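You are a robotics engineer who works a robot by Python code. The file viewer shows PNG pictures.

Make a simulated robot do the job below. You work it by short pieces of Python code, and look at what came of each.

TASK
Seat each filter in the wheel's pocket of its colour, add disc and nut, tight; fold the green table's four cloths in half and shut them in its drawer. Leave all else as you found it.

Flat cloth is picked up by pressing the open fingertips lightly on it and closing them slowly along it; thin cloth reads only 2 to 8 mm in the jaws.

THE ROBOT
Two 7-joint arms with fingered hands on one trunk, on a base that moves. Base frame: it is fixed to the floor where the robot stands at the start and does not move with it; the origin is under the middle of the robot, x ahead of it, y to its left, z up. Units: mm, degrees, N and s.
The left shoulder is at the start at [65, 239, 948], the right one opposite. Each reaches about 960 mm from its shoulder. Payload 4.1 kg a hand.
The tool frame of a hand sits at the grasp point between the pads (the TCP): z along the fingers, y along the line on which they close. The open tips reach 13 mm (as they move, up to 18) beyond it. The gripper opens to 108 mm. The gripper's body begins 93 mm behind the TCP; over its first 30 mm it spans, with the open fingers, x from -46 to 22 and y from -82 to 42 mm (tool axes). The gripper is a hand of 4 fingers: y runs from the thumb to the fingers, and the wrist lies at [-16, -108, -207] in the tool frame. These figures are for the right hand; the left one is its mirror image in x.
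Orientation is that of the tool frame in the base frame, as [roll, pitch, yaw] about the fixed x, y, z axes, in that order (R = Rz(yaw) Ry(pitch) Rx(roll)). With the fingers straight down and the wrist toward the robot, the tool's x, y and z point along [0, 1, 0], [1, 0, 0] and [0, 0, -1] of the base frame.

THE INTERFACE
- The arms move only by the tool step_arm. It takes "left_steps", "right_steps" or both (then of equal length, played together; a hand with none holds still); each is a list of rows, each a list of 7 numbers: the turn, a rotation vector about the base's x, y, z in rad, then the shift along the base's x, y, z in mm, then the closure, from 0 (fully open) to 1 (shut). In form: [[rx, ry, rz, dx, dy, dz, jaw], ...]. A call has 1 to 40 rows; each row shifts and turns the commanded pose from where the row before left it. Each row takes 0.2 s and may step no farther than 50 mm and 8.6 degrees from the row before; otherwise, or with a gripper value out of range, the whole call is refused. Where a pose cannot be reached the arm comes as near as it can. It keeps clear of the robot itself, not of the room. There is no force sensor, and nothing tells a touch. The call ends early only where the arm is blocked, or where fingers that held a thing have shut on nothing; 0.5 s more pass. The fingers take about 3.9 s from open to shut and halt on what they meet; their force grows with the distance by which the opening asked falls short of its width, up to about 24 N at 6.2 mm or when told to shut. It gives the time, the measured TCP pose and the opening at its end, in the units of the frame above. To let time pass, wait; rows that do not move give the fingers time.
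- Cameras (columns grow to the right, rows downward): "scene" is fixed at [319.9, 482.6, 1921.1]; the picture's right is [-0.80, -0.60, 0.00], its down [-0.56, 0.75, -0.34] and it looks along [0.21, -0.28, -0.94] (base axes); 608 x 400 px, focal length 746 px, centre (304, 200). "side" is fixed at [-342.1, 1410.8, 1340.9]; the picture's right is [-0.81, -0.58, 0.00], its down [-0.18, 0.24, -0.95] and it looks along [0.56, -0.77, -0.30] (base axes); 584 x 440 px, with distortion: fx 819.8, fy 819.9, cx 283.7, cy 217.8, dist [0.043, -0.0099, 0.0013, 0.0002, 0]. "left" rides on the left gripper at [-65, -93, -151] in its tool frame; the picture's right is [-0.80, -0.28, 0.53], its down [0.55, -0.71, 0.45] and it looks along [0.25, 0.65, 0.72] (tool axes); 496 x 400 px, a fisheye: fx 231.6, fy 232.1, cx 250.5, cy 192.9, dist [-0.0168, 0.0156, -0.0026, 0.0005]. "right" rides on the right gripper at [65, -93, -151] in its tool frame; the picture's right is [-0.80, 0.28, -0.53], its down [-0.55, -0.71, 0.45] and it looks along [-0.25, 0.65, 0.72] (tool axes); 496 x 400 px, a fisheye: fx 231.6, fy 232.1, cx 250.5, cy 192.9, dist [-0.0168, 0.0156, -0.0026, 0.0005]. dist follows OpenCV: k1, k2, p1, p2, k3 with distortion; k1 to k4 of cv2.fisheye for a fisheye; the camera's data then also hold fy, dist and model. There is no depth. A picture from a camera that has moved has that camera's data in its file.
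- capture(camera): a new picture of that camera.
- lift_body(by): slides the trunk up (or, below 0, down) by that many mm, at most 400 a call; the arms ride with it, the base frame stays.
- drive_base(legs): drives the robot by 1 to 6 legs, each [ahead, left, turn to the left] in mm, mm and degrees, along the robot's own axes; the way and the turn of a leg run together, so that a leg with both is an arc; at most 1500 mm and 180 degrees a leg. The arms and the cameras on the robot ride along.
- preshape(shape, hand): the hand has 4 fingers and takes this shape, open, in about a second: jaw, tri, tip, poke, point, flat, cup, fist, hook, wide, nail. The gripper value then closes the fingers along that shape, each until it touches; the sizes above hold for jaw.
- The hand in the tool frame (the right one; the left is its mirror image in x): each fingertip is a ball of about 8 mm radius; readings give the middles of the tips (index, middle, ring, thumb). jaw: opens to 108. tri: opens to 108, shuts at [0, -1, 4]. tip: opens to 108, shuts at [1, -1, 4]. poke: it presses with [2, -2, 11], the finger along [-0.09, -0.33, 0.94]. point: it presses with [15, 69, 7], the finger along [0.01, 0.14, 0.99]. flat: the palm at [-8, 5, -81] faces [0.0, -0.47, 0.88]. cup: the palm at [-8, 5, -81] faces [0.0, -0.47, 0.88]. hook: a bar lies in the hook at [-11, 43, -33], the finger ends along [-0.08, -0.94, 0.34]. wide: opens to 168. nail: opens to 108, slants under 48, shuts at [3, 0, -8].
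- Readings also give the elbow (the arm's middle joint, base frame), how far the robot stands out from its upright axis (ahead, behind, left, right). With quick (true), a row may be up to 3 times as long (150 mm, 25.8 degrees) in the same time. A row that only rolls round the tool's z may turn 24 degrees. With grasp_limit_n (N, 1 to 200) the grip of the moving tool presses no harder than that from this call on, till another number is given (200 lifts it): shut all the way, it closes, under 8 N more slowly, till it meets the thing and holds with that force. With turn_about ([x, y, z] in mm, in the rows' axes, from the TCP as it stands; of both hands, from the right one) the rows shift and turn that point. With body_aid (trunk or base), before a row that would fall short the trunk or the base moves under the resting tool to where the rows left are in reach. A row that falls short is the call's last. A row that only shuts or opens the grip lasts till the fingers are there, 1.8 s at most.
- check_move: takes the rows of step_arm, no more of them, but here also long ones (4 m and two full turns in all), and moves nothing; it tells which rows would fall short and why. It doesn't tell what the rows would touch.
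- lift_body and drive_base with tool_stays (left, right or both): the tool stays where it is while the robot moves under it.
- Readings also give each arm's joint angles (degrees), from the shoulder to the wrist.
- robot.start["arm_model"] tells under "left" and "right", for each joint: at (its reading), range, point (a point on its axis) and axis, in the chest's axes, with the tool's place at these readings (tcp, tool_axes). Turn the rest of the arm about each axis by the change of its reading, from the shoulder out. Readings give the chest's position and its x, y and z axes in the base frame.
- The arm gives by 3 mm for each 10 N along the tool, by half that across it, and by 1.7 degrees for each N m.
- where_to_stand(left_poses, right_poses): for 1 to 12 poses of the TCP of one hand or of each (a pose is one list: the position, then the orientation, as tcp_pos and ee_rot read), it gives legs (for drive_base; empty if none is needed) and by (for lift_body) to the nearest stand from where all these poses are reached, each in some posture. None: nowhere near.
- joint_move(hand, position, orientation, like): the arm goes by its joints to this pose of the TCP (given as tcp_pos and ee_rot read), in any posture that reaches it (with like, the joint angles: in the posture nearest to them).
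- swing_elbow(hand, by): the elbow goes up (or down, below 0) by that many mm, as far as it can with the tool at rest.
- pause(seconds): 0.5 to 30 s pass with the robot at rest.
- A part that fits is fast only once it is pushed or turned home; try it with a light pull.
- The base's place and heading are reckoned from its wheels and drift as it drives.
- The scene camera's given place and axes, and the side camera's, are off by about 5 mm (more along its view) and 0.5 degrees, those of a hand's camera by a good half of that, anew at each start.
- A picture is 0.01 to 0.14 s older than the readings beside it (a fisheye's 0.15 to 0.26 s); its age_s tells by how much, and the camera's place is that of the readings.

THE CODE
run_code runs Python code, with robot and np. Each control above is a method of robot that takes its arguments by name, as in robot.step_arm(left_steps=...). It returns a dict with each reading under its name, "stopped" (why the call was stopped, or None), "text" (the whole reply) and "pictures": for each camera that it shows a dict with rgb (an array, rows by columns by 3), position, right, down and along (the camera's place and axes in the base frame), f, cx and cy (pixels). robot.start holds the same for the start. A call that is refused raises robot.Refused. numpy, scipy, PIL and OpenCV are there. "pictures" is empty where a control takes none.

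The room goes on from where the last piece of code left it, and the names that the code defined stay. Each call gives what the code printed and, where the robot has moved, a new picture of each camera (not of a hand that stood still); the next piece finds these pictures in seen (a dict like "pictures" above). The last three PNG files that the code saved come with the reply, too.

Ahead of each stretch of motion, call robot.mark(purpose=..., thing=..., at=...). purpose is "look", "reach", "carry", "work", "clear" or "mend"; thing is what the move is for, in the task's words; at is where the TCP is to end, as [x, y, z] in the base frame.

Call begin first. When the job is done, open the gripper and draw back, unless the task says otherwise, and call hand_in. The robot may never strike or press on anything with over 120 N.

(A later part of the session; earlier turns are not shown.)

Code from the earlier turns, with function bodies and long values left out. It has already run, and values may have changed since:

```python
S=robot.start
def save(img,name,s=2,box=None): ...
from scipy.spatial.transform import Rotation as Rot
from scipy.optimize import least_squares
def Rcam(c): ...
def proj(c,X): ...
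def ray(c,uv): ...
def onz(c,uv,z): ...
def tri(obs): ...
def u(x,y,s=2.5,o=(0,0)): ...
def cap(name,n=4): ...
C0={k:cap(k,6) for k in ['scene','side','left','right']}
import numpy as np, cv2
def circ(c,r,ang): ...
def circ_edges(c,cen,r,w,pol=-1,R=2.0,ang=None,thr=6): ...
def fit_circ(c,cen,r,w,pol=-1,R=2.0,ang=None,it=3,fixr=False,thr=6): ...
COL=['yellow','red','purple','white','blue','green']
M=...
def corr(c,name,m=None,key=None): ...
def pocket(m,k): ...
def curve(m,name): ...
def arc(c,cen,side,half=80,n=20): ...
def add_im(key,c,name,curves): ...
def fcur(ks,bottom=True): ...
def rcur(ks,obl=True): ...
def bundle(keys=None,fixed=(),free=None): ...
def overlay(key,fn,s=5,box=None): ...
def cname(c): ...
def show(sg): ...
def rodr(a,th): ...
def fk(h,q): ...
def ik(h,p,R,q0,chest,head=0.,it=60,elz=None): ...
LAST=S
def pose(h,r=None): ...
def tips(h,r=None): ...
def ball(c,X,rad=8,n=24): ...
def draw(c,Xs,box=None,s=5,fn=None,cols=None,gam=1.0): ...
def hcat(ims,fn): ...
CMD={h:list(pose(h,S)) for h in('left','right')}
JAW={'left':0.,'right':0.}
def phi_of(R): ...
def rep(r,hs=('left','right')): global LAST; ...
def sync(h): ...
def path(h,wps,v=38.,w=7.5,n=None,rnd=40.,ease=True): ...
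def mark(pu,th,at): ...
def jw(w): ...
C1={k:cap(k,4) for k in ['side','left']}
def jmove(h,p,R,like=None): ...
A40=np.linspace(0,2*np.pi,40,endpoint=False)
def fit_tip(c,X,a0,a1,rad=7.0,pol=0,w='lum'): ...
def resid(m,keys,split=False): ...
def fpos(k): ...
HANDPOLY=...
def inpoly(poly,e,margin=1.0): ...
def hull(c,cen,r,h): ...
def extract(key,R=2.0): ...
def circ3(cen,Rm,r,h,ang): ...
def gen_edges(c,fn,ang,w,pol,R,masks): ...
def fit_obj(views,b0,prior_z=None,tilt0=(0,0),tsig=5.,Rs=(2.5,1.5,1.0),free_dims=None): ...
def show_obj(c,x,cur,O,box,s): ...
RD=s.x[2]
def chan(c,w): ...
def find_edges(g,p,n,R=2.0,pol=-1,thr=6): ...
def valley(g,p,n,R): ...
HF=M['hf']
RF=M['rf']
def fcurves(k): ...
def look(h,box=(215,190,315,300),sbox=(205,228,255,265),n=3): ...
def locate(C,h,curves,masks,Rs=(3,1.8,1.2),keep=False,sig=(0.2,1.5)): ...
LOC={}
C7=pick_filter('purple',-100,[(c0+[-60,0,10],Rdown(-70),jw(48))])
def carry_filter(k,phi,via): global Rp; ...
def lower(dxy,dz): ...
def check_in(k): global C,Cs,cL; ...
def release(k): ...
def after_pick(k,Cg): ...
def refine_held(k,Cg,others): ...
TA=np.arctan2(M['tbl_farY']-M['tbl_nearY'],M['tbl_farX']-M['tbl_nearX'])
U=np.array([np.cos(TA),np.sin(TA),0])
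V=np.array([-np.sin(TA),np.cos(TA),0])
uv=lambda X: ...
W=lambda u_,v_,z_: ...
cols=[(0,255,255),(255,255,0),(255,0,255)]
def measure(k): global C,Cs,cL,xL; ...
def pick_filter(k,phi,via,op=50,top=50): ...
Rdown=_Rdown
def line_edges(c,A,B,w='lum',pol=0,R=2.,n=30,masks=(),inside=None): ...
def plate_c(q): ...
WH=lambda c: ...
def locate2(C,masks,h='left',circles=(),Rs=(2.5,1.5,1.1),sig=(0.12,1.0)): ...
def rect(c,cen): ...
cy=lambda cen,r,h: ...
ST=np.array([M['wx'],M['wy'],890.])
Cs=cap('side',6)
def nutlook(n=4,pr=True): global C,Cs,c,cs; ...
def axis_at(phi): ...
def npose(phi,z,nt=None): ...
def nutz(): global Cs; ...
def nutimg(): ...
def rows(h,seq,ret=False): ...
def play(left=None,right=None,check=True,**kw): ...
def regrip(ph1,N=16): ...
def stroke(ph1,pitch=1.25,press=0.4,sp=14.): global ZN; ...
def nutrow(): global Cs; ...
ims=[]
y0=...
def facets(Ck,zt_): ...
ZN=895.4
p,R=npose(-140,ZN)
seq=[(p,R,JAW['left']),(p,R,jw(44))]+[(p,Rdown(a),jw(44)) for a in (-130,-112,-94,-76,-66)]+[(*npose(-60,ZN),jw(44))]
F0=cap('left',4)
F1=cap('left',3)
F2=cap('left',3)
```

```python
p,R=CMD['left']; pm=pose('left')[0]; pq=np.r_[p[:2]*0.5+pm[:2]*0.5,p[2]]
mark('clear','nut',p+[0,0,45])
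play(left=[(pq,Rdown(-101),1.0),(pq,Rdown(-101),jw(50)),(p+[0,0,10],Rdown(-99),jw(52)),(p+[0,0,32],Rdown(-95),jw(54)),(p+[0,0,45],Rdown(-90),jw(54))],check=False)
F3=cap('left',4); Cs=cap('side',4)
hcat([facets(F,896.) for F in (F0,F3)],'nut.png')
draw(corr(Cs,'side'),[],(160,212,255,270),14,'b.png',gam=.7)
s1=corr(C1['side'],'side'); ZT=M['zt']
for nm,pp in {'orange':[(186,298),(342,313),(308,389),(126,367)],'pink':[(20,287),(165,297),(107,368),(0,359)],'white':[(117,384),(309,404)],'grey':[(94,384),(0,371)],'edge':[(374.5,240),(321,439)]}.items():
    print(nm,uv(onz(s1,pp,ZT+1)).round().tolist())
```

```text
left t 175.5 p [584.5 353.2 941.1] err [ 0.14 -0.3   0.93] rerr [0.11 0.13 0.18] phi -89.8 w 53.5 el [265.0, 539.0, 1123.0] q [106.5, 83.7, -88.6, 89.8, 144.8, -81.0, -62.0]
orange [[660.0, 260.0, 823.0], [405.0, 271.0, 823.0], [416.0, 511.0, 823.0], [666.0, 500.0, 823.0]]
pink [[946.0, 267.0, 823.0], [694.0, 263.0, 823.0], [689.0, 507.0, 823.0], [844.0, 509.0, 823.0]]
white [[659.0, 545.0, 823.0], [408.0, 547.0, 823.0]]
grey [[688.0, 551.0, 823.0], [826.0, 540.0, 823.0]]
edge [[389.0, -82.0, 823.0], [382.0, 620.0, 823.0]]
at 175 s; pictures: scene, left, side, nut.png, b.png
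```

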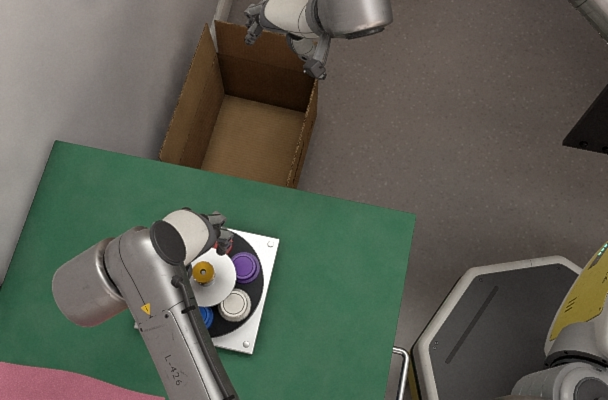

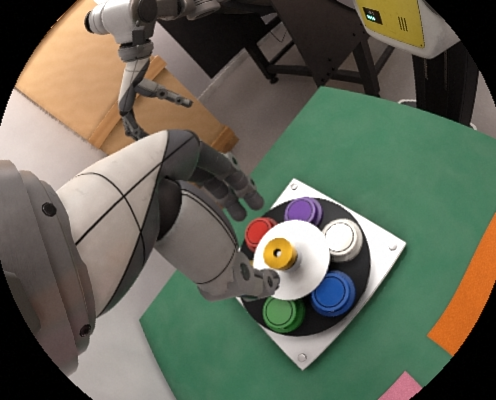

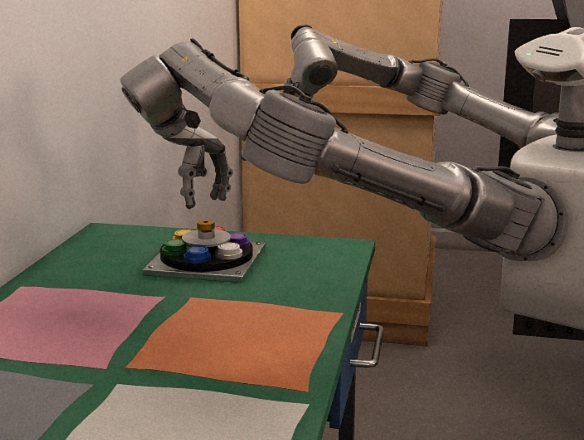

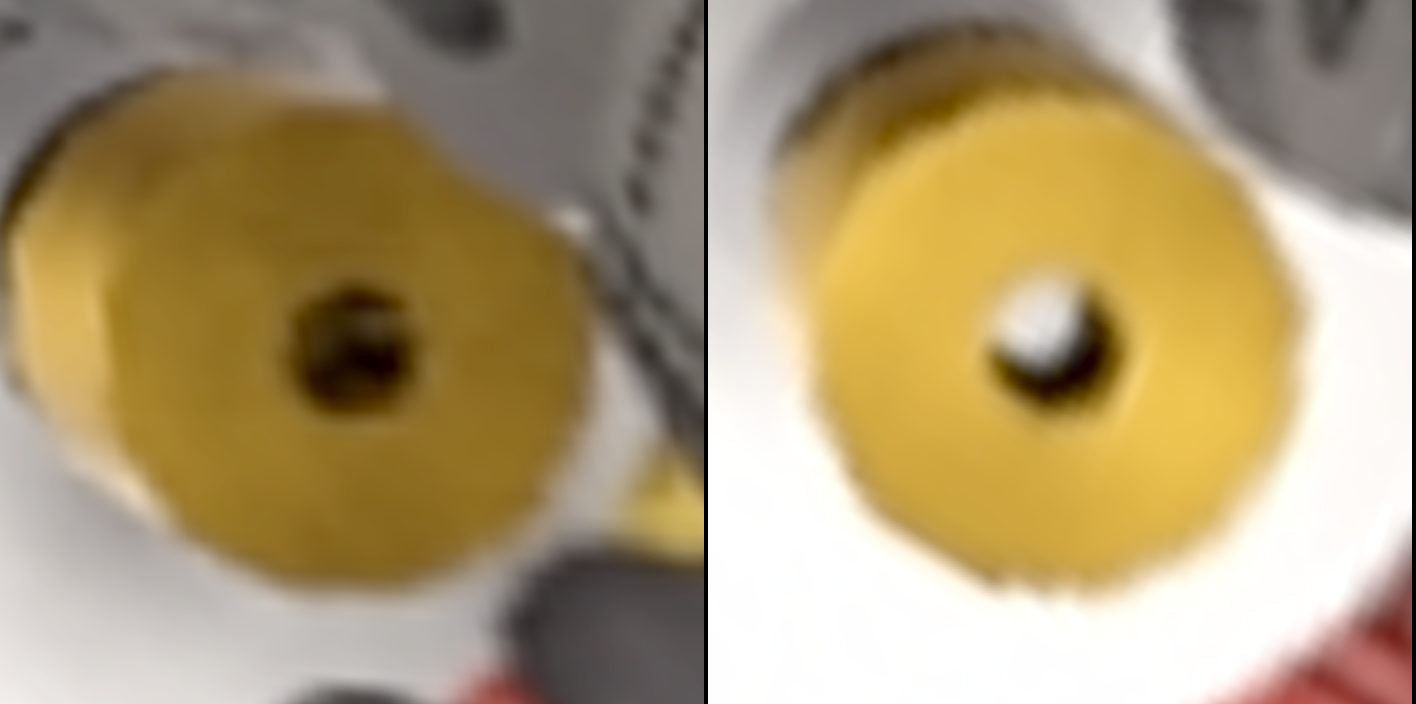

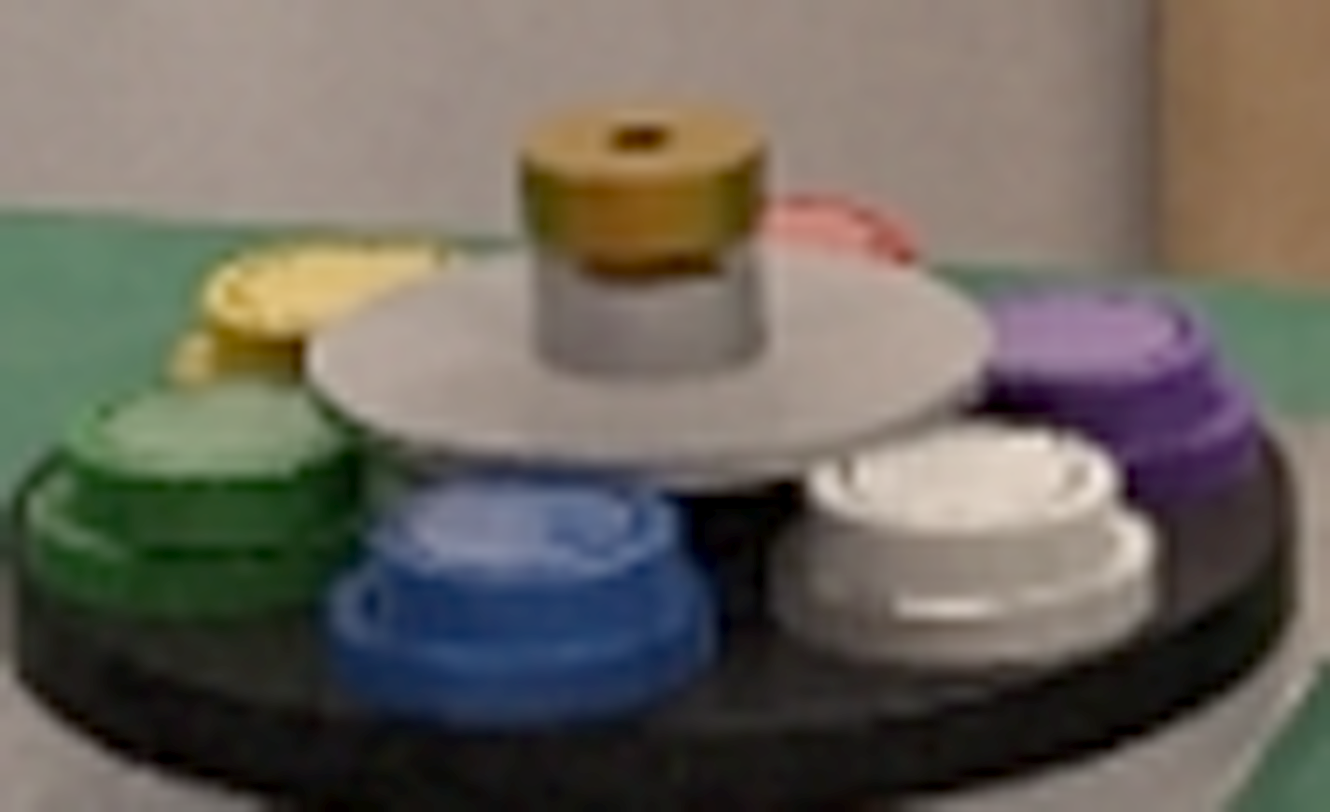

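```python
def dark_centroid(Ck,p,rad=3.2,w=(.6,.4,0)):
    g_=255*((Ck['f32']@np.array(w))/255)**2.2; x0,y0=int(round(p[0])),int(round(p[1])); yy,xx=np.mgrid[y0-2:y0+3,x0-4:x0+5]; G=g_[y0-2:y0+3,x0-4:x0+5]
    ref=np.median(G[2,[0,8]]) ; w_=np.clip(ref*0.92-G,0,None)*(np.abs(yy-p[1])<1.6)*(np.abs(xx-p[0])<rad); return (w_*xx).sum()/w_.sum(),(w_*yy).sum()/w_.sum()
s0=corr(C0['side'],'side'); c0_=corr(C0['scene'],'scene')
h1=dark_centroid(C1['side'],(126.6,275.6)); print(h1, tri([(s0,h1),(c0_,proj(c0_,curve(M,'nt:')[0])[0])])[0]-[0,0,ZT])
h2=dark_centroid(C1['side'],(313.8,241.9)); print(h2,'disc boss',tri([(s0,h2),(c0_,proj(c0_,np.array([M['dx'],M['dy'],ZT+14.5]))[0])])[0]-[0,0,ZT])
h3=dark_centroid(Cs,(205.3,221.4)); zz=np.arange(890,900,.05); print(h3,'nut top',zz[np.argmin(np.abs(proj(s0,np.c_[0*zz+ST[0],0*zz+ST[1],zz])[:,1]-h3[1]))])
cs=corr(Cs,'side')
for nm,cam_,b0 in (('on table',s1,np.array([M['dx'],M['dy'],ZT])),('on hub',cs,np.r_[ST[:2],865.])):
    x,s2,m_,O=fit_obj([(cam_,[],[(M['dr'],M['dh'],'near','lum',-1)])],b0,(b0[2],3),tsig=.05); d=b0-cam_['position']; d/=np.linalg.norm(d[:2]); t=(b0-x[:3])[:2]@d[:2]; print(nm,x[:3]+d*t,m_)
print(np.arange(216,242)); print((Cs['f32'][216:242,203:209].mean(1)).round().astype(int).T)
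print(np.arange(270,290)); print((C1['side']['f32'][270:290,124:130].mean(1)).round().astype(int).T)
print(np.arange(236,260)); print((C1['side']['f32'][236:260,311:317].mean(1)).round().astype(int).T)
```

```text
(np.float64(126.79345449050747), np.float64(275.61712309554343)) [623.48 512.82  13.92]
(np.float64(313.7756678502453), np.float64(241.89692456919343)) disc boss [457.44 192.11  14.86]
(np.float64(205.17831404278954), np.float64(221.46867381642198)) nut top 895.7499999999948
on table [457.65 192.11 821.94] 0.1046659329950419
on hub [586.26 350.21 865.7 ] 0.14338047971139042
[216 217 218 219 220 221 222 223 224 225 226 227 228 229 230 231 232 233 234 235 236 237 238 239 240 241]
[[126 127 131 135 141  87  95 147 124  96  95  94  92  91  58  39  73 103  98  93  89  87  83 105 120 119]
 [110 109 109 106 107  52  60 107  82  54  54  53  53  56  30  18  56  89  85  81  77  75  72  92 106 105]
 [100  98  91  77  69  16  19  61  35   7   7   7   8  16   3   1  46  83  80  76  72  70  66  84  98  96]]
[270 271 272 273 274 275 276 277 278 279 280 281 282 283 284 285 286 287 288 289]
[[ 52  54  63  73  91  68  49 111 126  96  58  55  54  51  48  38  16  24  23  25]
 [ 83  80  74  65  70  44  23  81  93  64  30  30  30  29  29  28  17  36  40  44]
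 [ 59  56  47  32  35  13   3  40  48  23   0   2   4   4   5   8   3  22  25  29]]
[236 237 238 239 240 241 242 243 244 245 246 247 248 249 250 251 252 253 254 255 256 257 258 259]
[[ 83  71  69  83 108 122  75 136 147  98  87  85  81  78  72  98 144 142 142 141 136  54  38  65]
 [ 92  97  96  96 104 108  56 114 127  84  78  77  73  69  61  83 124 121 121 124 125  54  52  92]
 [ 65  70  70  73  85  91  40  98 112  74  70  71  68  64  55  73 111 107 108 111 114  42  36  70]]
at 175 s; pictures: none, as the robot has not moved
```

```python
GAM=1.0
views=[corr(C1['side'],'side'),corr(C1['left'],'left',key='l1'),corr(C0['left'],'left',key='l0')]
for key in ('l12','l22','l15'):
    (Ck,_,_),ob,cor=LOC[key]; m=dict(M); m.update({f'{key}_{i}':cor[i] for i in range(6)}); views.append(corr(Ck,'left',m,key))
q=np.array([863.8,20.])
for R_ in (2.5,1.5):
    O=[(c_,*gen_edges(c_,lambda a,d:circ(np.r_[ST[:2],q[0]],q[1]+d,a),arc(c_,ST,'near',70),'lum',-1,R_,[])) for c_ in views]
    s=least_squares(lambda q:np.concatenate([((proj(c_,circ(np.r_[ST[:2],q[0]],q[1],a))-e)*n).sum(1) for c_,e,n,a in O]),q,loss='cauchy',f_scale=.2); q=s.x
print('hub top,r',q,[len(o[1]) for o in O],np.median(np.abs(s.fun)))
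GAM=2.2
c3_=corr(F3,'left'); c3_,sh,E=locate2(F3,[HANDPOLY+[0,8]])
for k in COL:
    s0_=np.r_[pocket(M,k)[:2],847.2]
    ms=[hull(cs,np.r_[ST[:2],864],45,5)]
    try:
        x,s2,m_,O=fit_obj([(cs,ms,[(RF,HF,'near','lum',-1)]),(c3_,[HANDPOLY+[0,8],hull(c3_,np.r_[ST[:2],864],45,5)],[(RD,HF,'all','lum','v')])],s0_,(847.2,3),tsig=.2); print(k,x[:3]-s0_,round(m_,2),[len(o[3]) for o in O])
    except Exception as e: print(k,e)
draw(corr(C1['side'],'side'),[circ(np.r_[ST[:2],z],q[1],A40) for z in (q[0],866)],(188,220,226,250),22,'a.png',gam=.45,cols=cols)
draw(cs,[circ(np.r_[pocket(M,k)[:2],862.3],RF,A40) for k in COL]+cy(np.r_[ST[:2],866],44.1,2.3),(160,212,255,270),14,'b.png',gam=.7)
```

```text
hub top,r [863.91  19.91] [20, 20, 19, 20, 20, 20] 0.10531347112929024
locate n 61 res 0.14 rot [-0.03  0.02 -0.14] tcp shift [-0.86 -1.85 -0.07]
yellow [ 2.68 -2.17 -0.01] 0.09 [9]
red [ 1.83 -3.3  -1.  ] 0.1 [21]
purple [0.83 0.14 0.75] 0.24 [16, 36]
white [-0.65 -0.56  0.74] 0.17 [26, 42]
blue [-0.38 -1.05  0.67] 0.08 [21, 40]
green [-0.   -0.53  1.13] 0.09 [21, 39]
at 175 s; pictures: a.png, b.png
```

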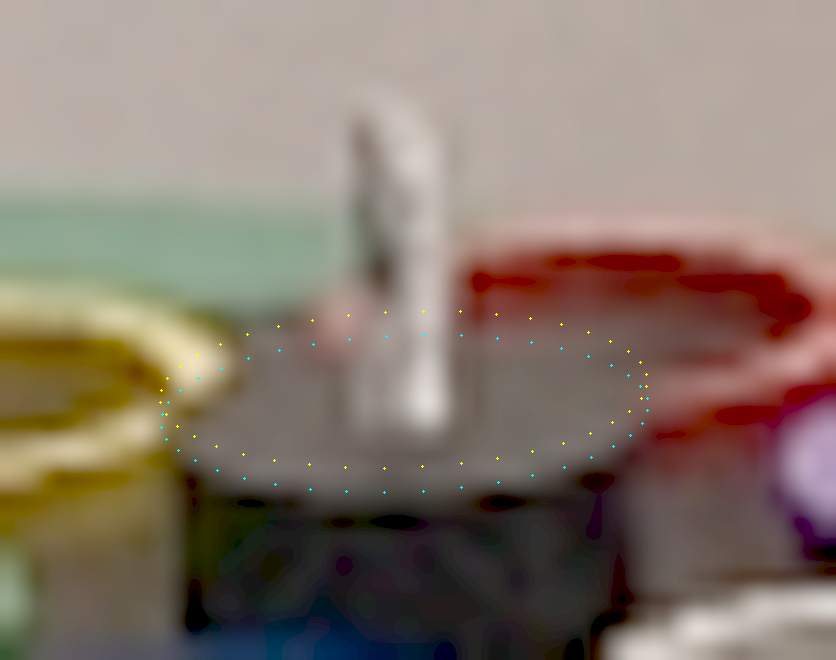

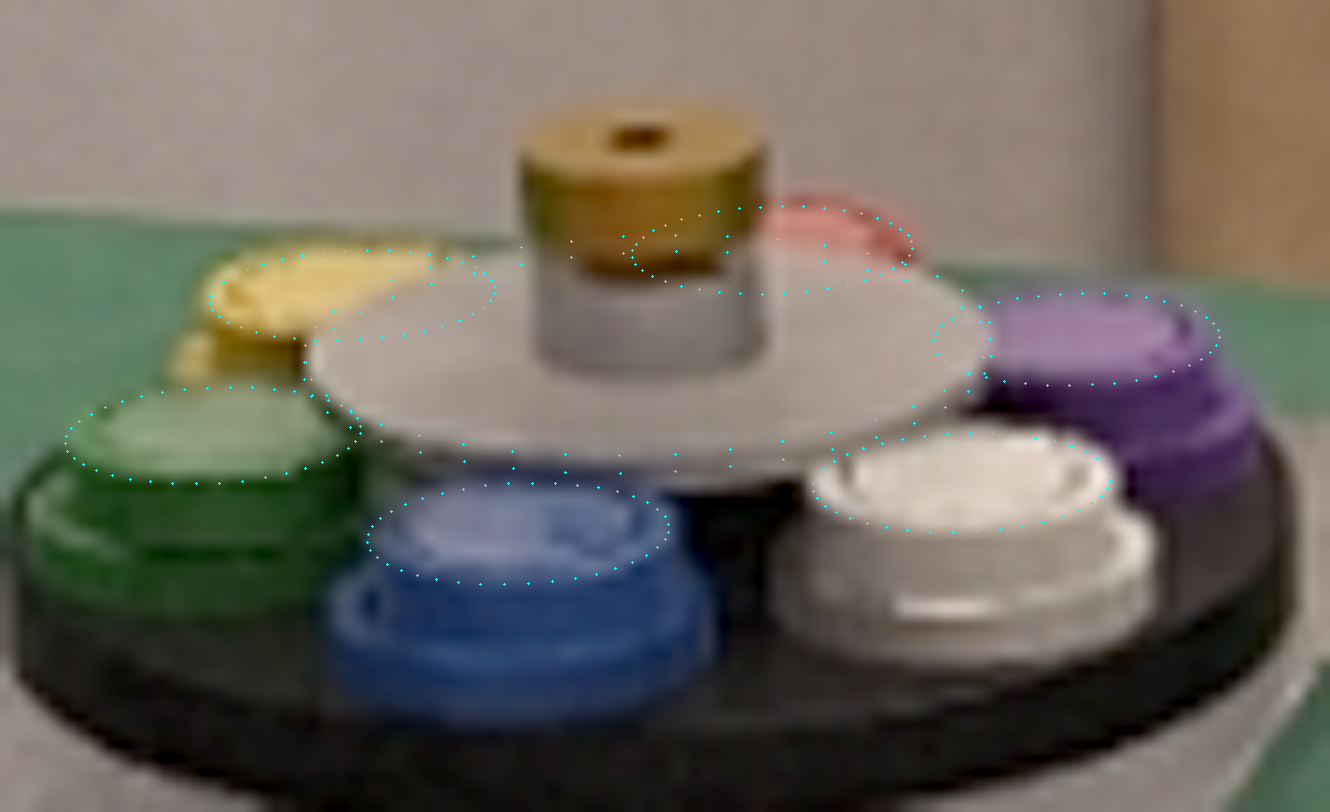

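```python
cs=corr(Cs,'side'); cc=corr(C0['scene'],'scene')
X,res=tri([(cs,u(541,288,6,(290,280))),(cc,u(768,1045,7,(295,205)))]); print('handle far corner',uv(X),res)
def onu(c,p,u0):
    d=ray(c,p); t=(u0-c['position']@U)/(d@U); return c['position']+d*t[:,None]
hz=X[2]
print('handle',uv(onz(cs,[u(421,268,6,(290,280)),u(541,288,6,(290,280)),u(507,503,6,(290,280)),u(362,489,6,(290,280))],hz)))
uf=uv(onz(cs,[u(362,489,6,(290,280))],hz))[0,0]
print('front',uv(onu(cs,[u(300,893,6,(290,280)),u(303,550,6,(290,280)),u(461,240,6,(290,280)),u(424,135,6,(290,280)),u(369,375,6,(290,280))],uf)))
c7=corr(C7,'left')
print('base/column',onz(c7,[(348,133),(391,165),(411,139),(401,222),(430,190),(299,182),(424,130)],250))
save(C7['rgb'],'a.png',4,(190,0,470,240)); save(Cs['rgb'],'b.png',4,(290,130,584,440))
print(LAST['text'])
```

```text
handle far corner [359.78 106.05 726.59] [array([-0.5,  0. ]), array([0.6, 0. ])]
handle [[394.77  98.75 726.59]
 [358.86 105.66 726.59]
 [355.7  240.83 726.59]
 [394.53 240.43 726.59]]
front [[394.53 357.05 674.9 ]
 [394.53 361.83 772.06]
 [394.53 -20.76 681.9 ]
 [394.53 101.55 770.27]
 [394.53 229.44 754.86]]
base/column [[ -61.5  -124.25  250.  ]
 [ -55.96  118.01  250.  ]
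 [-200.52  105.76  250.  ]
 [  78.26  288.92  250.  ]
 [ -75.59  289.81  250.  ]
 [ 234.91 -108.62  250.  ]
 [-272.62  122.13  250.  ]]
t: 175.5
left_tcp_pos: [584.5, 353.2, 941.1]
left_ee_rot: [-179.9, 0.1, 0.2]
left_gripper_width: 53.5
left_shape: tri
left_fingertips: [[-10.7, 34.4, 3.9], [10.1, 35.1, 4.2], [26.9, -7.8, -59.8], [2.7, -34.8, 3.5]]
left_joint angles: [106.5, 83.7, -88.6, 89.8, 144.8, -81.0, -62.0]
left_elbow: [265.0, 539.0, 1123.0]
right_tcp_pos: [690.0, 18.9, 933.7]
right_ee_rot: [-179.8, 0.1, 90.0]
right_gripper_width: 107.8
right_shape: jaw
right_fingertips: [[8.8, 61.2, 3.6], [-10.2, 62.1, 4.6], [-28.3, 62.3, -0.6], [-6.6, -61.5, 2.9]]
right_joint angles: [99.1, 35.4, -60.4, 75.6, -113.0, 89.9, -121.5]
right_elbow: [457.0, -299.0, 1069.0]
left joints allow a turn about the tool's z of: [110.0, -240.0]
trunk travel left (down, up): [-454.0, 486.0]
robot x, y, heading: [-1.4, -0.5, -0.0]
stands out: [770.0, 290.0, 620.0, 370.0]
chest position: [4.3, 1.4, 946.2]
chest axes: [[1.0, -0.0001, -0.0046], [0.0001, 1.0, -0.0015], [0.0046, 0.0015, 1.0]]
at 175 s; pictures: a.png, b.png
```

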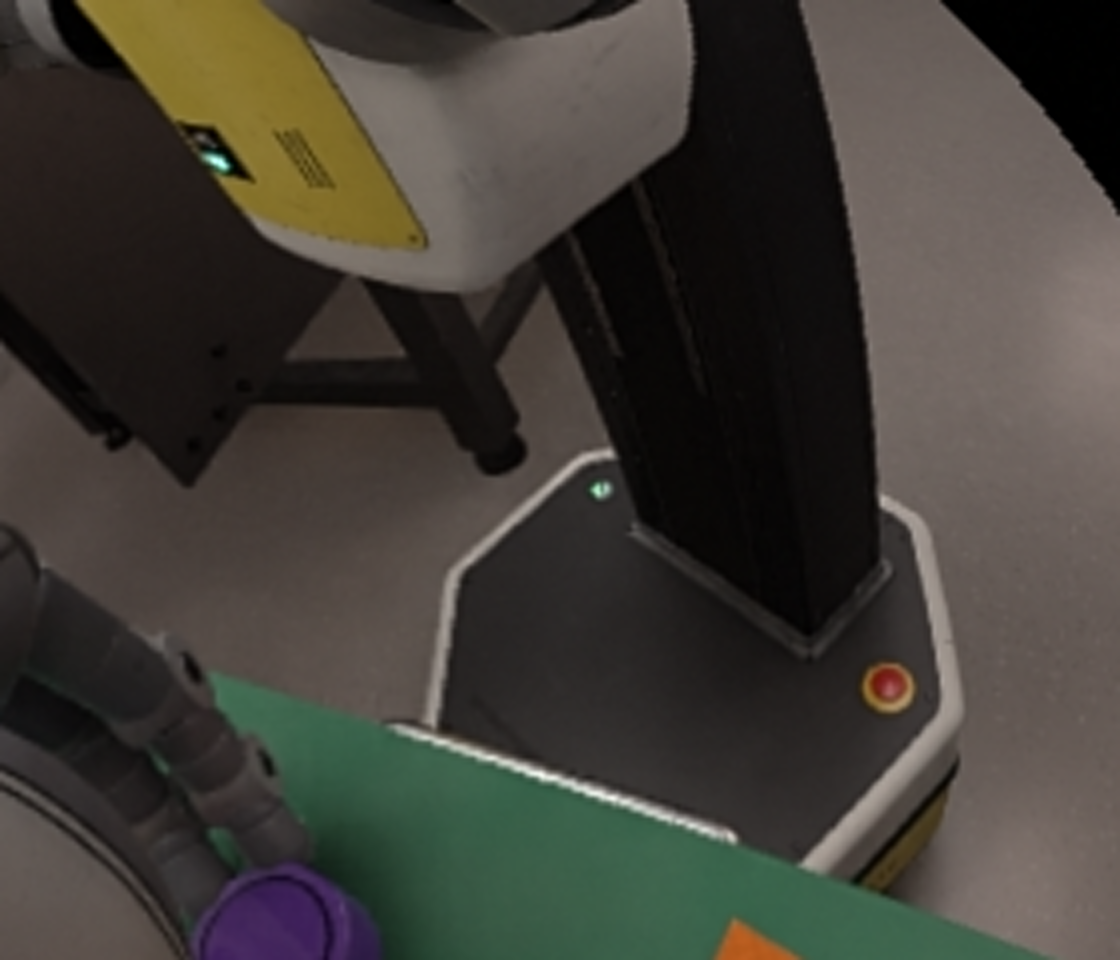

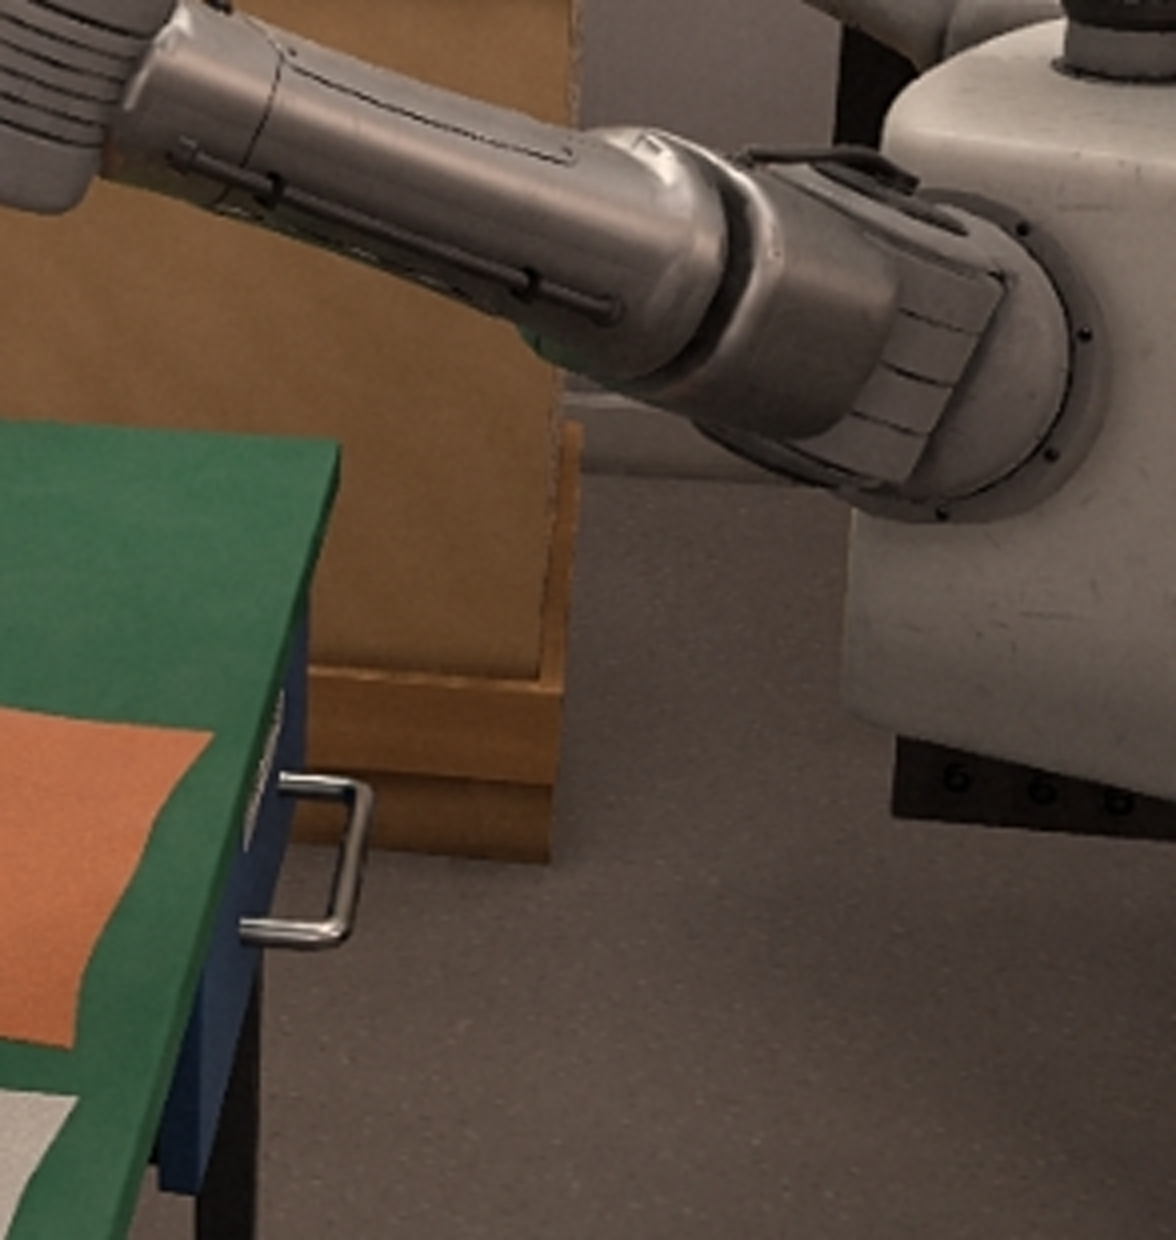

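```python
def topview(c,z,ur,vr,s=0.5,grid=100,mask=None,interp=cv2.INTER_LINEAR):
    us=np.arange(ur[1],ur[0],-1/s); vs=np.arange(vr[1],vr[0],-1/s); VV,UU=np.meshgrid(vs,us)
    X=np.outer(UU.ravel(),U)+np.outer(VV.ravel(),V); X[:,2]=z
    q=proj(c,X); front=((X-c['position'])@Rcam(c).T)[:,2]>(-1e9 if c.get('model')=='fisheye' else 0)
    q[~front]=-100; q=q.astype(np.float32).reshape(*UU.shape,2)
    im=cv2.remap(c['rgb'],q[...,0],q[...,1],interp)
    if grid:
        for u_ in np.arange(np.ceil(ur[0]/grid)*grid,ur[1],grid):
            for v_ in np.arange(np.ceil(vr[0]/grid)*grid,vr[1],grid): cv2.circle(im,(int((vr[1]-v_)*s),int((ur[1]-u_)*s)),1,(0,255,255),-1)
        k=grid*(2 if s*grid<60 else 1)
        for u_ in np.arange(np.ceil(ur[0]/k)*k,ur[1],k): cv2.putText(im,str(int(u_)),(2,int((ur[1]-u_)*s)+4),0,.4,(255,255,0),1)
        for v_ in np.arange(np.ceil(vr[0]/k)*k,vr[1],k): cv2.putText(im,str(int(v_)),(int((vr[1]-v_)*s)-12,12),0,.4,(255,255,0),1)
    return im
hcat([topview(corr(C7,'left'),0,(-1500,600),(-1200,1500),0.3),topview(corr(F3,'left'),0,(-1500,600),(-1200,1500),0.3)],'a.png')
(Ck,_,_),_,_=LOC['l12']
hcat([topview(corr(F2,'left'),0,(-1500,600),(-1200,1500),0.3),topview(corr(C0['scene'],'scene'),0,(-1500,600),(-1200,1500),0.3)],'b.png')
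print(uv(S['pictures']['side']['position']))
```

```text
[ 258.88 1428.42 1340.9 ]
at 175 s; pictures: a.png, b.png
```

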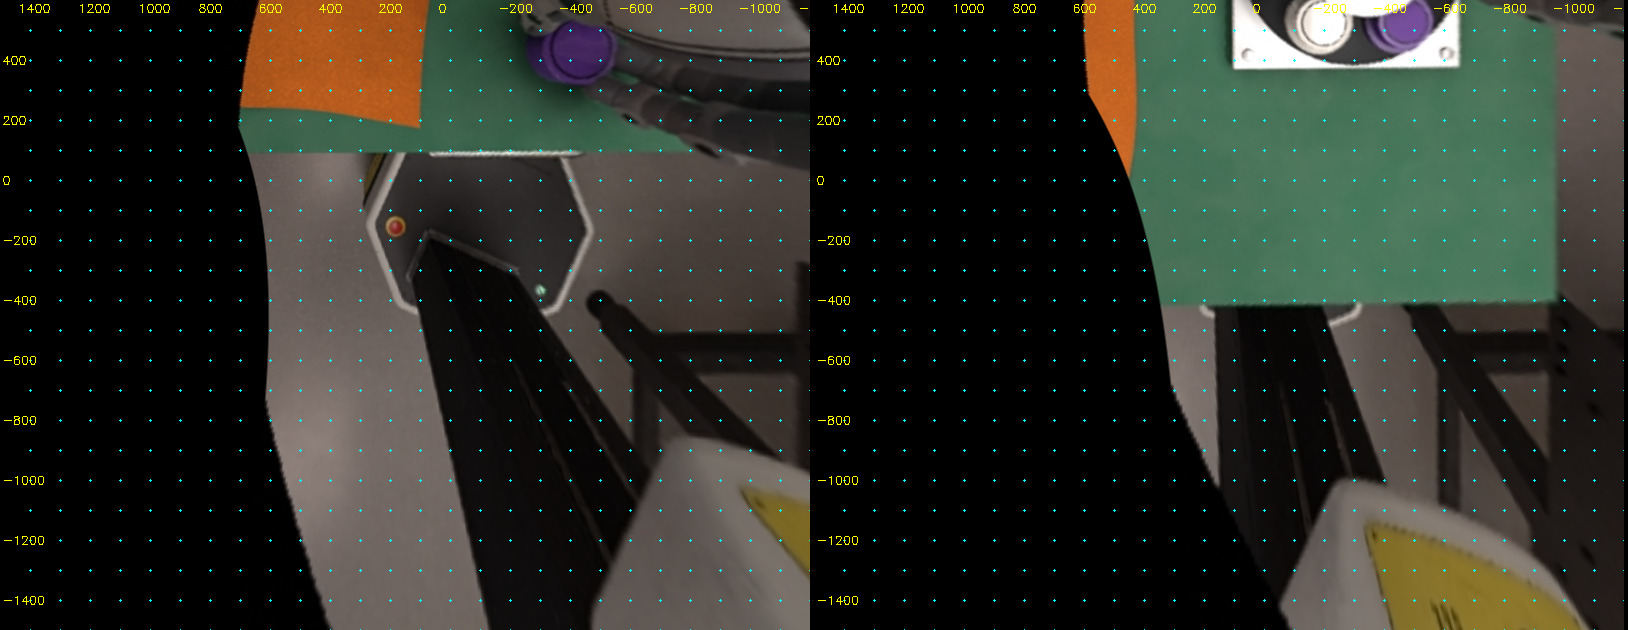

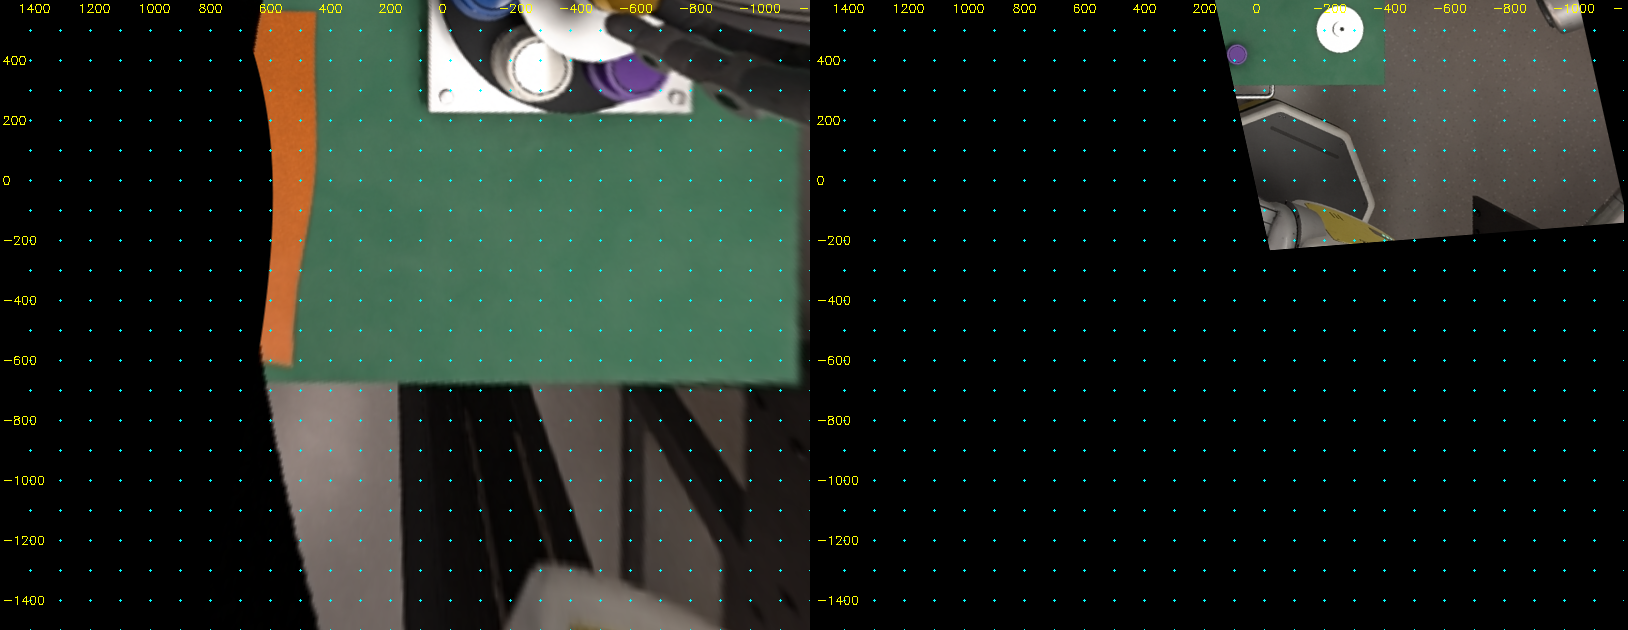

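```python
cc=corr(C0['scene'],'scene'); cs=corr(Cs,'side'); c7=corr(C7,'left')
X,res=tri([(cc,u(1407,361)),(c7,u(188,485,4,(190,0)))]); print('corner',uv(X),res)
X,res=tri([(cc,u(1407,361)),(cs,u(893,815,4,(290,130)))]); print('corner',uv(X),res)
print('panel top-left on v=const',[uv(cs['position']+ray(cs,(510,19))[0]*((v0-cs['position']@V)/(ray(cs,(510,19))[0]@V))).round() for v0 in (-400,-600,-800)])
save(F3['rgb'],'a.png',3,(60,0,470,200)); save(C7['rgb'],'b.png',3,(0,0,400,200))
```

```text
corner [  84.07 -439.22  490.98] [array([0.1, 0. ]), array([-0.,  0.])]
corner [  83.2  -442.53  484.51] [array([-0.4, -0. ]), array([ 0.3, -0.1])]
panel top-left on v=const [array([ 149., -400., 1220.]), array([ 137., -600., 1206.]), array([ 125., -800., 1193.])]
at 175 s; pictures: a.png, b.png
```

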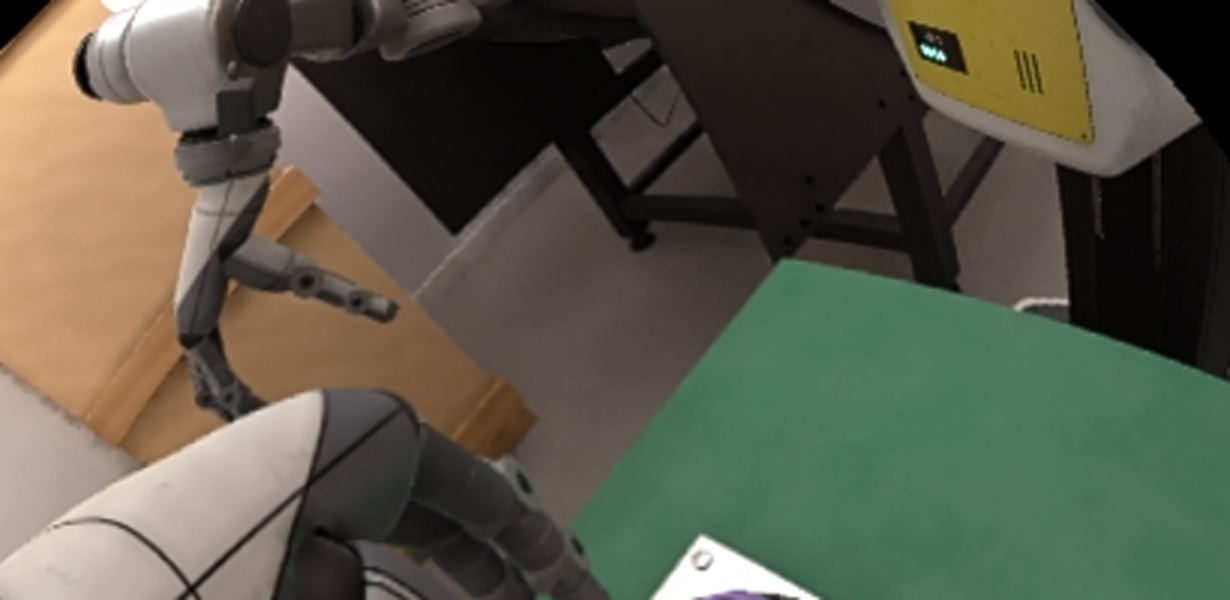

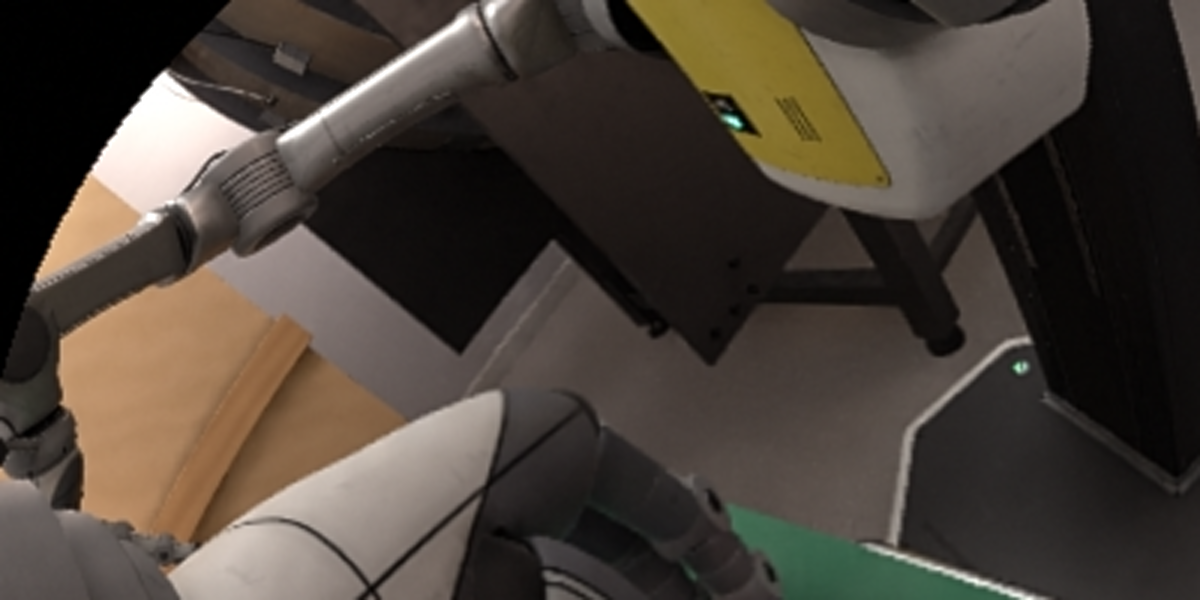

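```python
HD=np.degrees(TA)
def Wp(u_,v_,z_): return u_*U+v_*V+np.array([0,0,z_])
QS={'left':[80,85,-65,115,85,-58,35],'right':[80,85,-65,115,-95,58,-145]}
def ikt(h,u_,v_,z_,ur,vr,lift,R=None,q0=None):
    R=Rdown(HD) if R is None else R
    q,e,el,mg=ik(h,Wp(u_,v_,z_),R,QS[h] if q0 is None else q0,Wp(ur+4,vr,946.5+lift),HD,it=40)
    return q,e,uv(el),mg
def fm(r): return f'{r[3]:3.0f}' if r[1]<3 else '  X'
print('drawer: L hi, L lo, R hi, R lo ; R elbow v')
for lift in (0,120,240):
  for vr in (300,385):
    for ur in (-350,-280,-200,-120):
        rs=[ikt('left',350,266,850,ur,vr,lift),ikt('left',190,266,705,ur,vr,lift),ikt('right',350,76,850,ur,vr,lift),ikt('right',190,76,705,ur,vr,lift)]
        print(lift,vr,ur,*map(fm,rs),[r[2].round().tolist() for r in rs[1:]])
print('cloth, robot centred: dist ahead -> L low, L high, R low, R high')
for lift in (0,120,240):
    print(lift,[(d,*[fm(ikt(h,d,s*95,z,0,0,lift)) for h,s in (('left',1),('right',-1)) for z in (833,975)]) for d in (550,650,750,820,870)])
```

```text
drawer: L hi, L lo, R hi, R lo ; R elbow v
0 300 -350  38  17  40  20 [[117.0, 616.0, 979.0], [15.0, -182.0, 1078.0], [-26.0, -238.0, 1013.0]]
0 300 -280  31   7  40   7 [[190.0, 595.0, 1000.0], [52.0, -211.0, 1084.0], [23.0, -254.0, 1008.0]]
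0 300 -200  17   X  25   X [[272.0, 545.0, 1024.0], [96.0, -237.0, 1089.0], [88.0, -264.0, 1005.0]]
0 300 -120   5   X  11   X [[345.0, 473.0, 1044.0], [143.0, -255.0, 1093.0], [132.0, -282.0, 1013.0]]
0 385 -350  37  27  29  22 [[126.0, 613.0, 991.0], [-24.0, -139.0, 1063.0], [-101.0, -198.0, 1017.0]]
0 385 -280  35  18  36  10 [[193.0, 589.0, 1017.0], [1.0, -169.0, 1068.0], [-74.0, -214.0, 1020.0]]
0 385 -200  28   9  27   X [[262.0, 542.0, 1045.0], [28.0, -194.0, 1071.0], [-46.0, -224.0, 1034.0]]
0 385 -120  16   2  14   X [[316.0, 475.0, 1072.0], [50.0, -210.0, 1075.0], [-50.0, -208.0, 1102.0]]
120 300 -350  38  24  49  23 [[88.0, 621.0, 941.0], [31.0, -180.0, 1149.0], [-14.0, -231.0, 1046.0]]
120 300 -280  32  15  37  11 [[158.0, 613.0, 936.0], [72.0, -210.0, 1151.0], [28.0, -250.0, 1027.0]]
120 300 -200  18   5  21   X [[239.0, 584.0, 925.0], [122.0, -237.0, 1150.0], [78.0, -264.0, 1000.0]]
120 300 -120   5   0   7   X [[334.0, 508.0, 956.0], [178.0, -254.0, 1146.0], [169.0, -261.0, 1014.0]]
120 385 -350  38  24  37  26 [[104.0, 620.0, 956.0], [-10.0, -139.0, 1142.0], [-81.0, -192.0, 1058.0]]
120 385 -280  34  18  40  14 [[176.0, 606.0, 963.0], [18.0, -169.0, 1147.0], [-57.0, -212.0, 1048.0]]
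120 385 -200  28  11  24   2 [[257.0, 568.0, 974.0], [49.0, -195.0, 1149.0], [-36.0, -229.0, 1035.0]]
120 385 -120  17   6  10   X [[328.0, 506.0, 992.0], [78.0, -213.0, 1154.0], [-18.0, -238.0, 1044.0]]
240 300 -350  40  30  42   9 [[6.0, 612.0, 931.0], [50.0, -166.0, 1209.0], [-22.0, -214.0, 1075.0]]
240 300 -280  33  22  33   2 [[40.0, 617.0, 900.0], [91.0, -200.0, 1201.0], [7.0, -236.0, 1053.0]]
240 300 -200  25  15  24   X [[42.0, 611.0, 849.0], [139.0, -230.0, 1187.0], [29.0, -254.0, 1024.0]]
240 300 -120  14  16  10   X [[-18.0, 584.0, 807.0], [190.0, -251.0, 1169.0], [26.0, -265.0, 993.0]]
240 385 -350  37  29  45  13 [[25.0, 615.0, 940.0], [12.0, -124.0, 1211.0], [-86.0, -176.0, 1081.0]]
240 385 -280  33  21  38   7 [[69.0, 620.0, 913.0], [41.0, -159.0, 1208.0], [-76.0, -196.0, 1061.0]]
240 385 -200  25  12  27   1 [[94.0, 617.0, 870.0], [73.0, -191.0, 1198.0], [-83.0, -206.0, 1035.0]]
240 385 -120  19   9  13   X [[60.0, 604.0, 819.0], [103.0, -213.0, 1190.0], [-139.0, -179.0, 998.0]]
cloth, robot centred: dist ahead -> L low, L high, R low, R high
0 [(550, '  6', ' 14', ' 28', ' 35'), (650, ' 25', ' 32', ' 47', ' 39'), (750, ' 42', ' 38', ' 46', ' 35'), (820, ' 45', ' 39', ' 33', ' 22'), (870, ' 48', ' 41', ' 19', '  3')]
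120 [(550, '  8', '  7', ' 26', ' 29'), (650, ' 26', ' 25', ' 45', ' 46'), (750, ' 45', ' 42', ' 54', ' 45'), (820, ' 50', ' 44', ' 39', ' 31'), (870, ' 51', ' 47', ' 23', ' 17')]
240 [(550, ' 17', '  7', ' 26', ' 25'), (650, ' 34', ' 25', ' 33', ' 45'), (750, ' 49', ' 44', ' 46', ' 53'), (820, ' 52', ' 49', ' 41', ' 38'), (870, ' 44', ' 52', ' 19', ' 23')]
at 175 s; pictures: none, as the robot has not moved
```

```python
def Rt(tilt,phi=0): return Rot.from_rotvec(-np.radians(tilt)*V).as_matrix()@Rdown(HD+phi)   # + tilt: fingers point away from the robot
for lift in (140,200):
  for ur in (-330,-300):
    for tilt in (40,50,60):
        q=LAST['right_joint angles']; o=[]
        for u_ in (355,280,200,130,60,20):
            r_=ikt('right',u_,171,727,ur,385,lift,Rt(tilt),q); q=r_[0]; o.append(fm(r_))
        print(lift,ur,tilt,*o,q.round(),r_[2].round())
cs=corr(Cs,'side')
X,res=tri([(cs,u(850,712,4,(290,130))),(c7,u(455,290,4,(190,0)))]); print('chest corner',X,res)
print(robot.where_to_stand(right_poses=[list(Wp(u_,171,727))+list(Rot.from_matrix(Rt(50)).as_euler('xyz',degrees=True)) for u_ in (355,55)])['text'])
```

```text
140 -330 40   X   X   X   X   X   X [  81.  -23. -147.  137. -125.  115.   44.] [ 37. 377. 962.]
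140 -330 50   X   X   X   X   X   X [  77.  -23. -147.  129. -115.  115.   49.] [ 30. 371. 941.]
140 -330 60   X   X   X   X   X   X [  73.  -23. -147.  121. -106.  115.   51.] [ 23. 365. 923.]
140 -300 40   X   X   X   X   X   X [  76.  -23. -147.  136. -118.  115.   49.] [ 59. 370. 937.]
140 -300 50   X   X   X   X   X   X [  72.  -23. -147.  128. -108.  115.   53.] [ 51. 364. 918.]
140 -300 60   X   X   X   X   X   X [  68.  -23. -147.  120. -100.  115.   55.] [ 44. 359. 902.]
200 -330 40   X   X   X   X   X   X [  76.  -23. -147.  129. -132.  115.   36.] [ 28. 369. 996.]
200 -330 50   X   X   X   X   X   X [  71.  -23. -147.  121. -123.  115.   40.] [ 20. 363. 975.]
200 -330 60   X   X   X   X   X   X [  67.  -23. -147.  113. -115.  115.   42.] [ 10. 357. 956.]
200 -300 40   X   X   X   X   X   X [  71.  -23. -147.  129. -126.  115.   39.] [ 50. 363. 976.]
200 -300 50   X   X   X   X   X   X [  67.  -23. -147.  120. -118.  115.   43.] [ 41. 357. 956.]
200 -300 60   X   X   X   X   X   X [  63.  -23. -147.  111. -110.  115.   45.] [ 30. 352. 938.]
chest corner [118.05 104.27 759.66] [array([ 0.6, -1.2]), array([0.6, 1.1])]
legs: [[-225.0, 150.0, 0.0]]
by: 100.0
at 175 s; pictures: scene, side
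```

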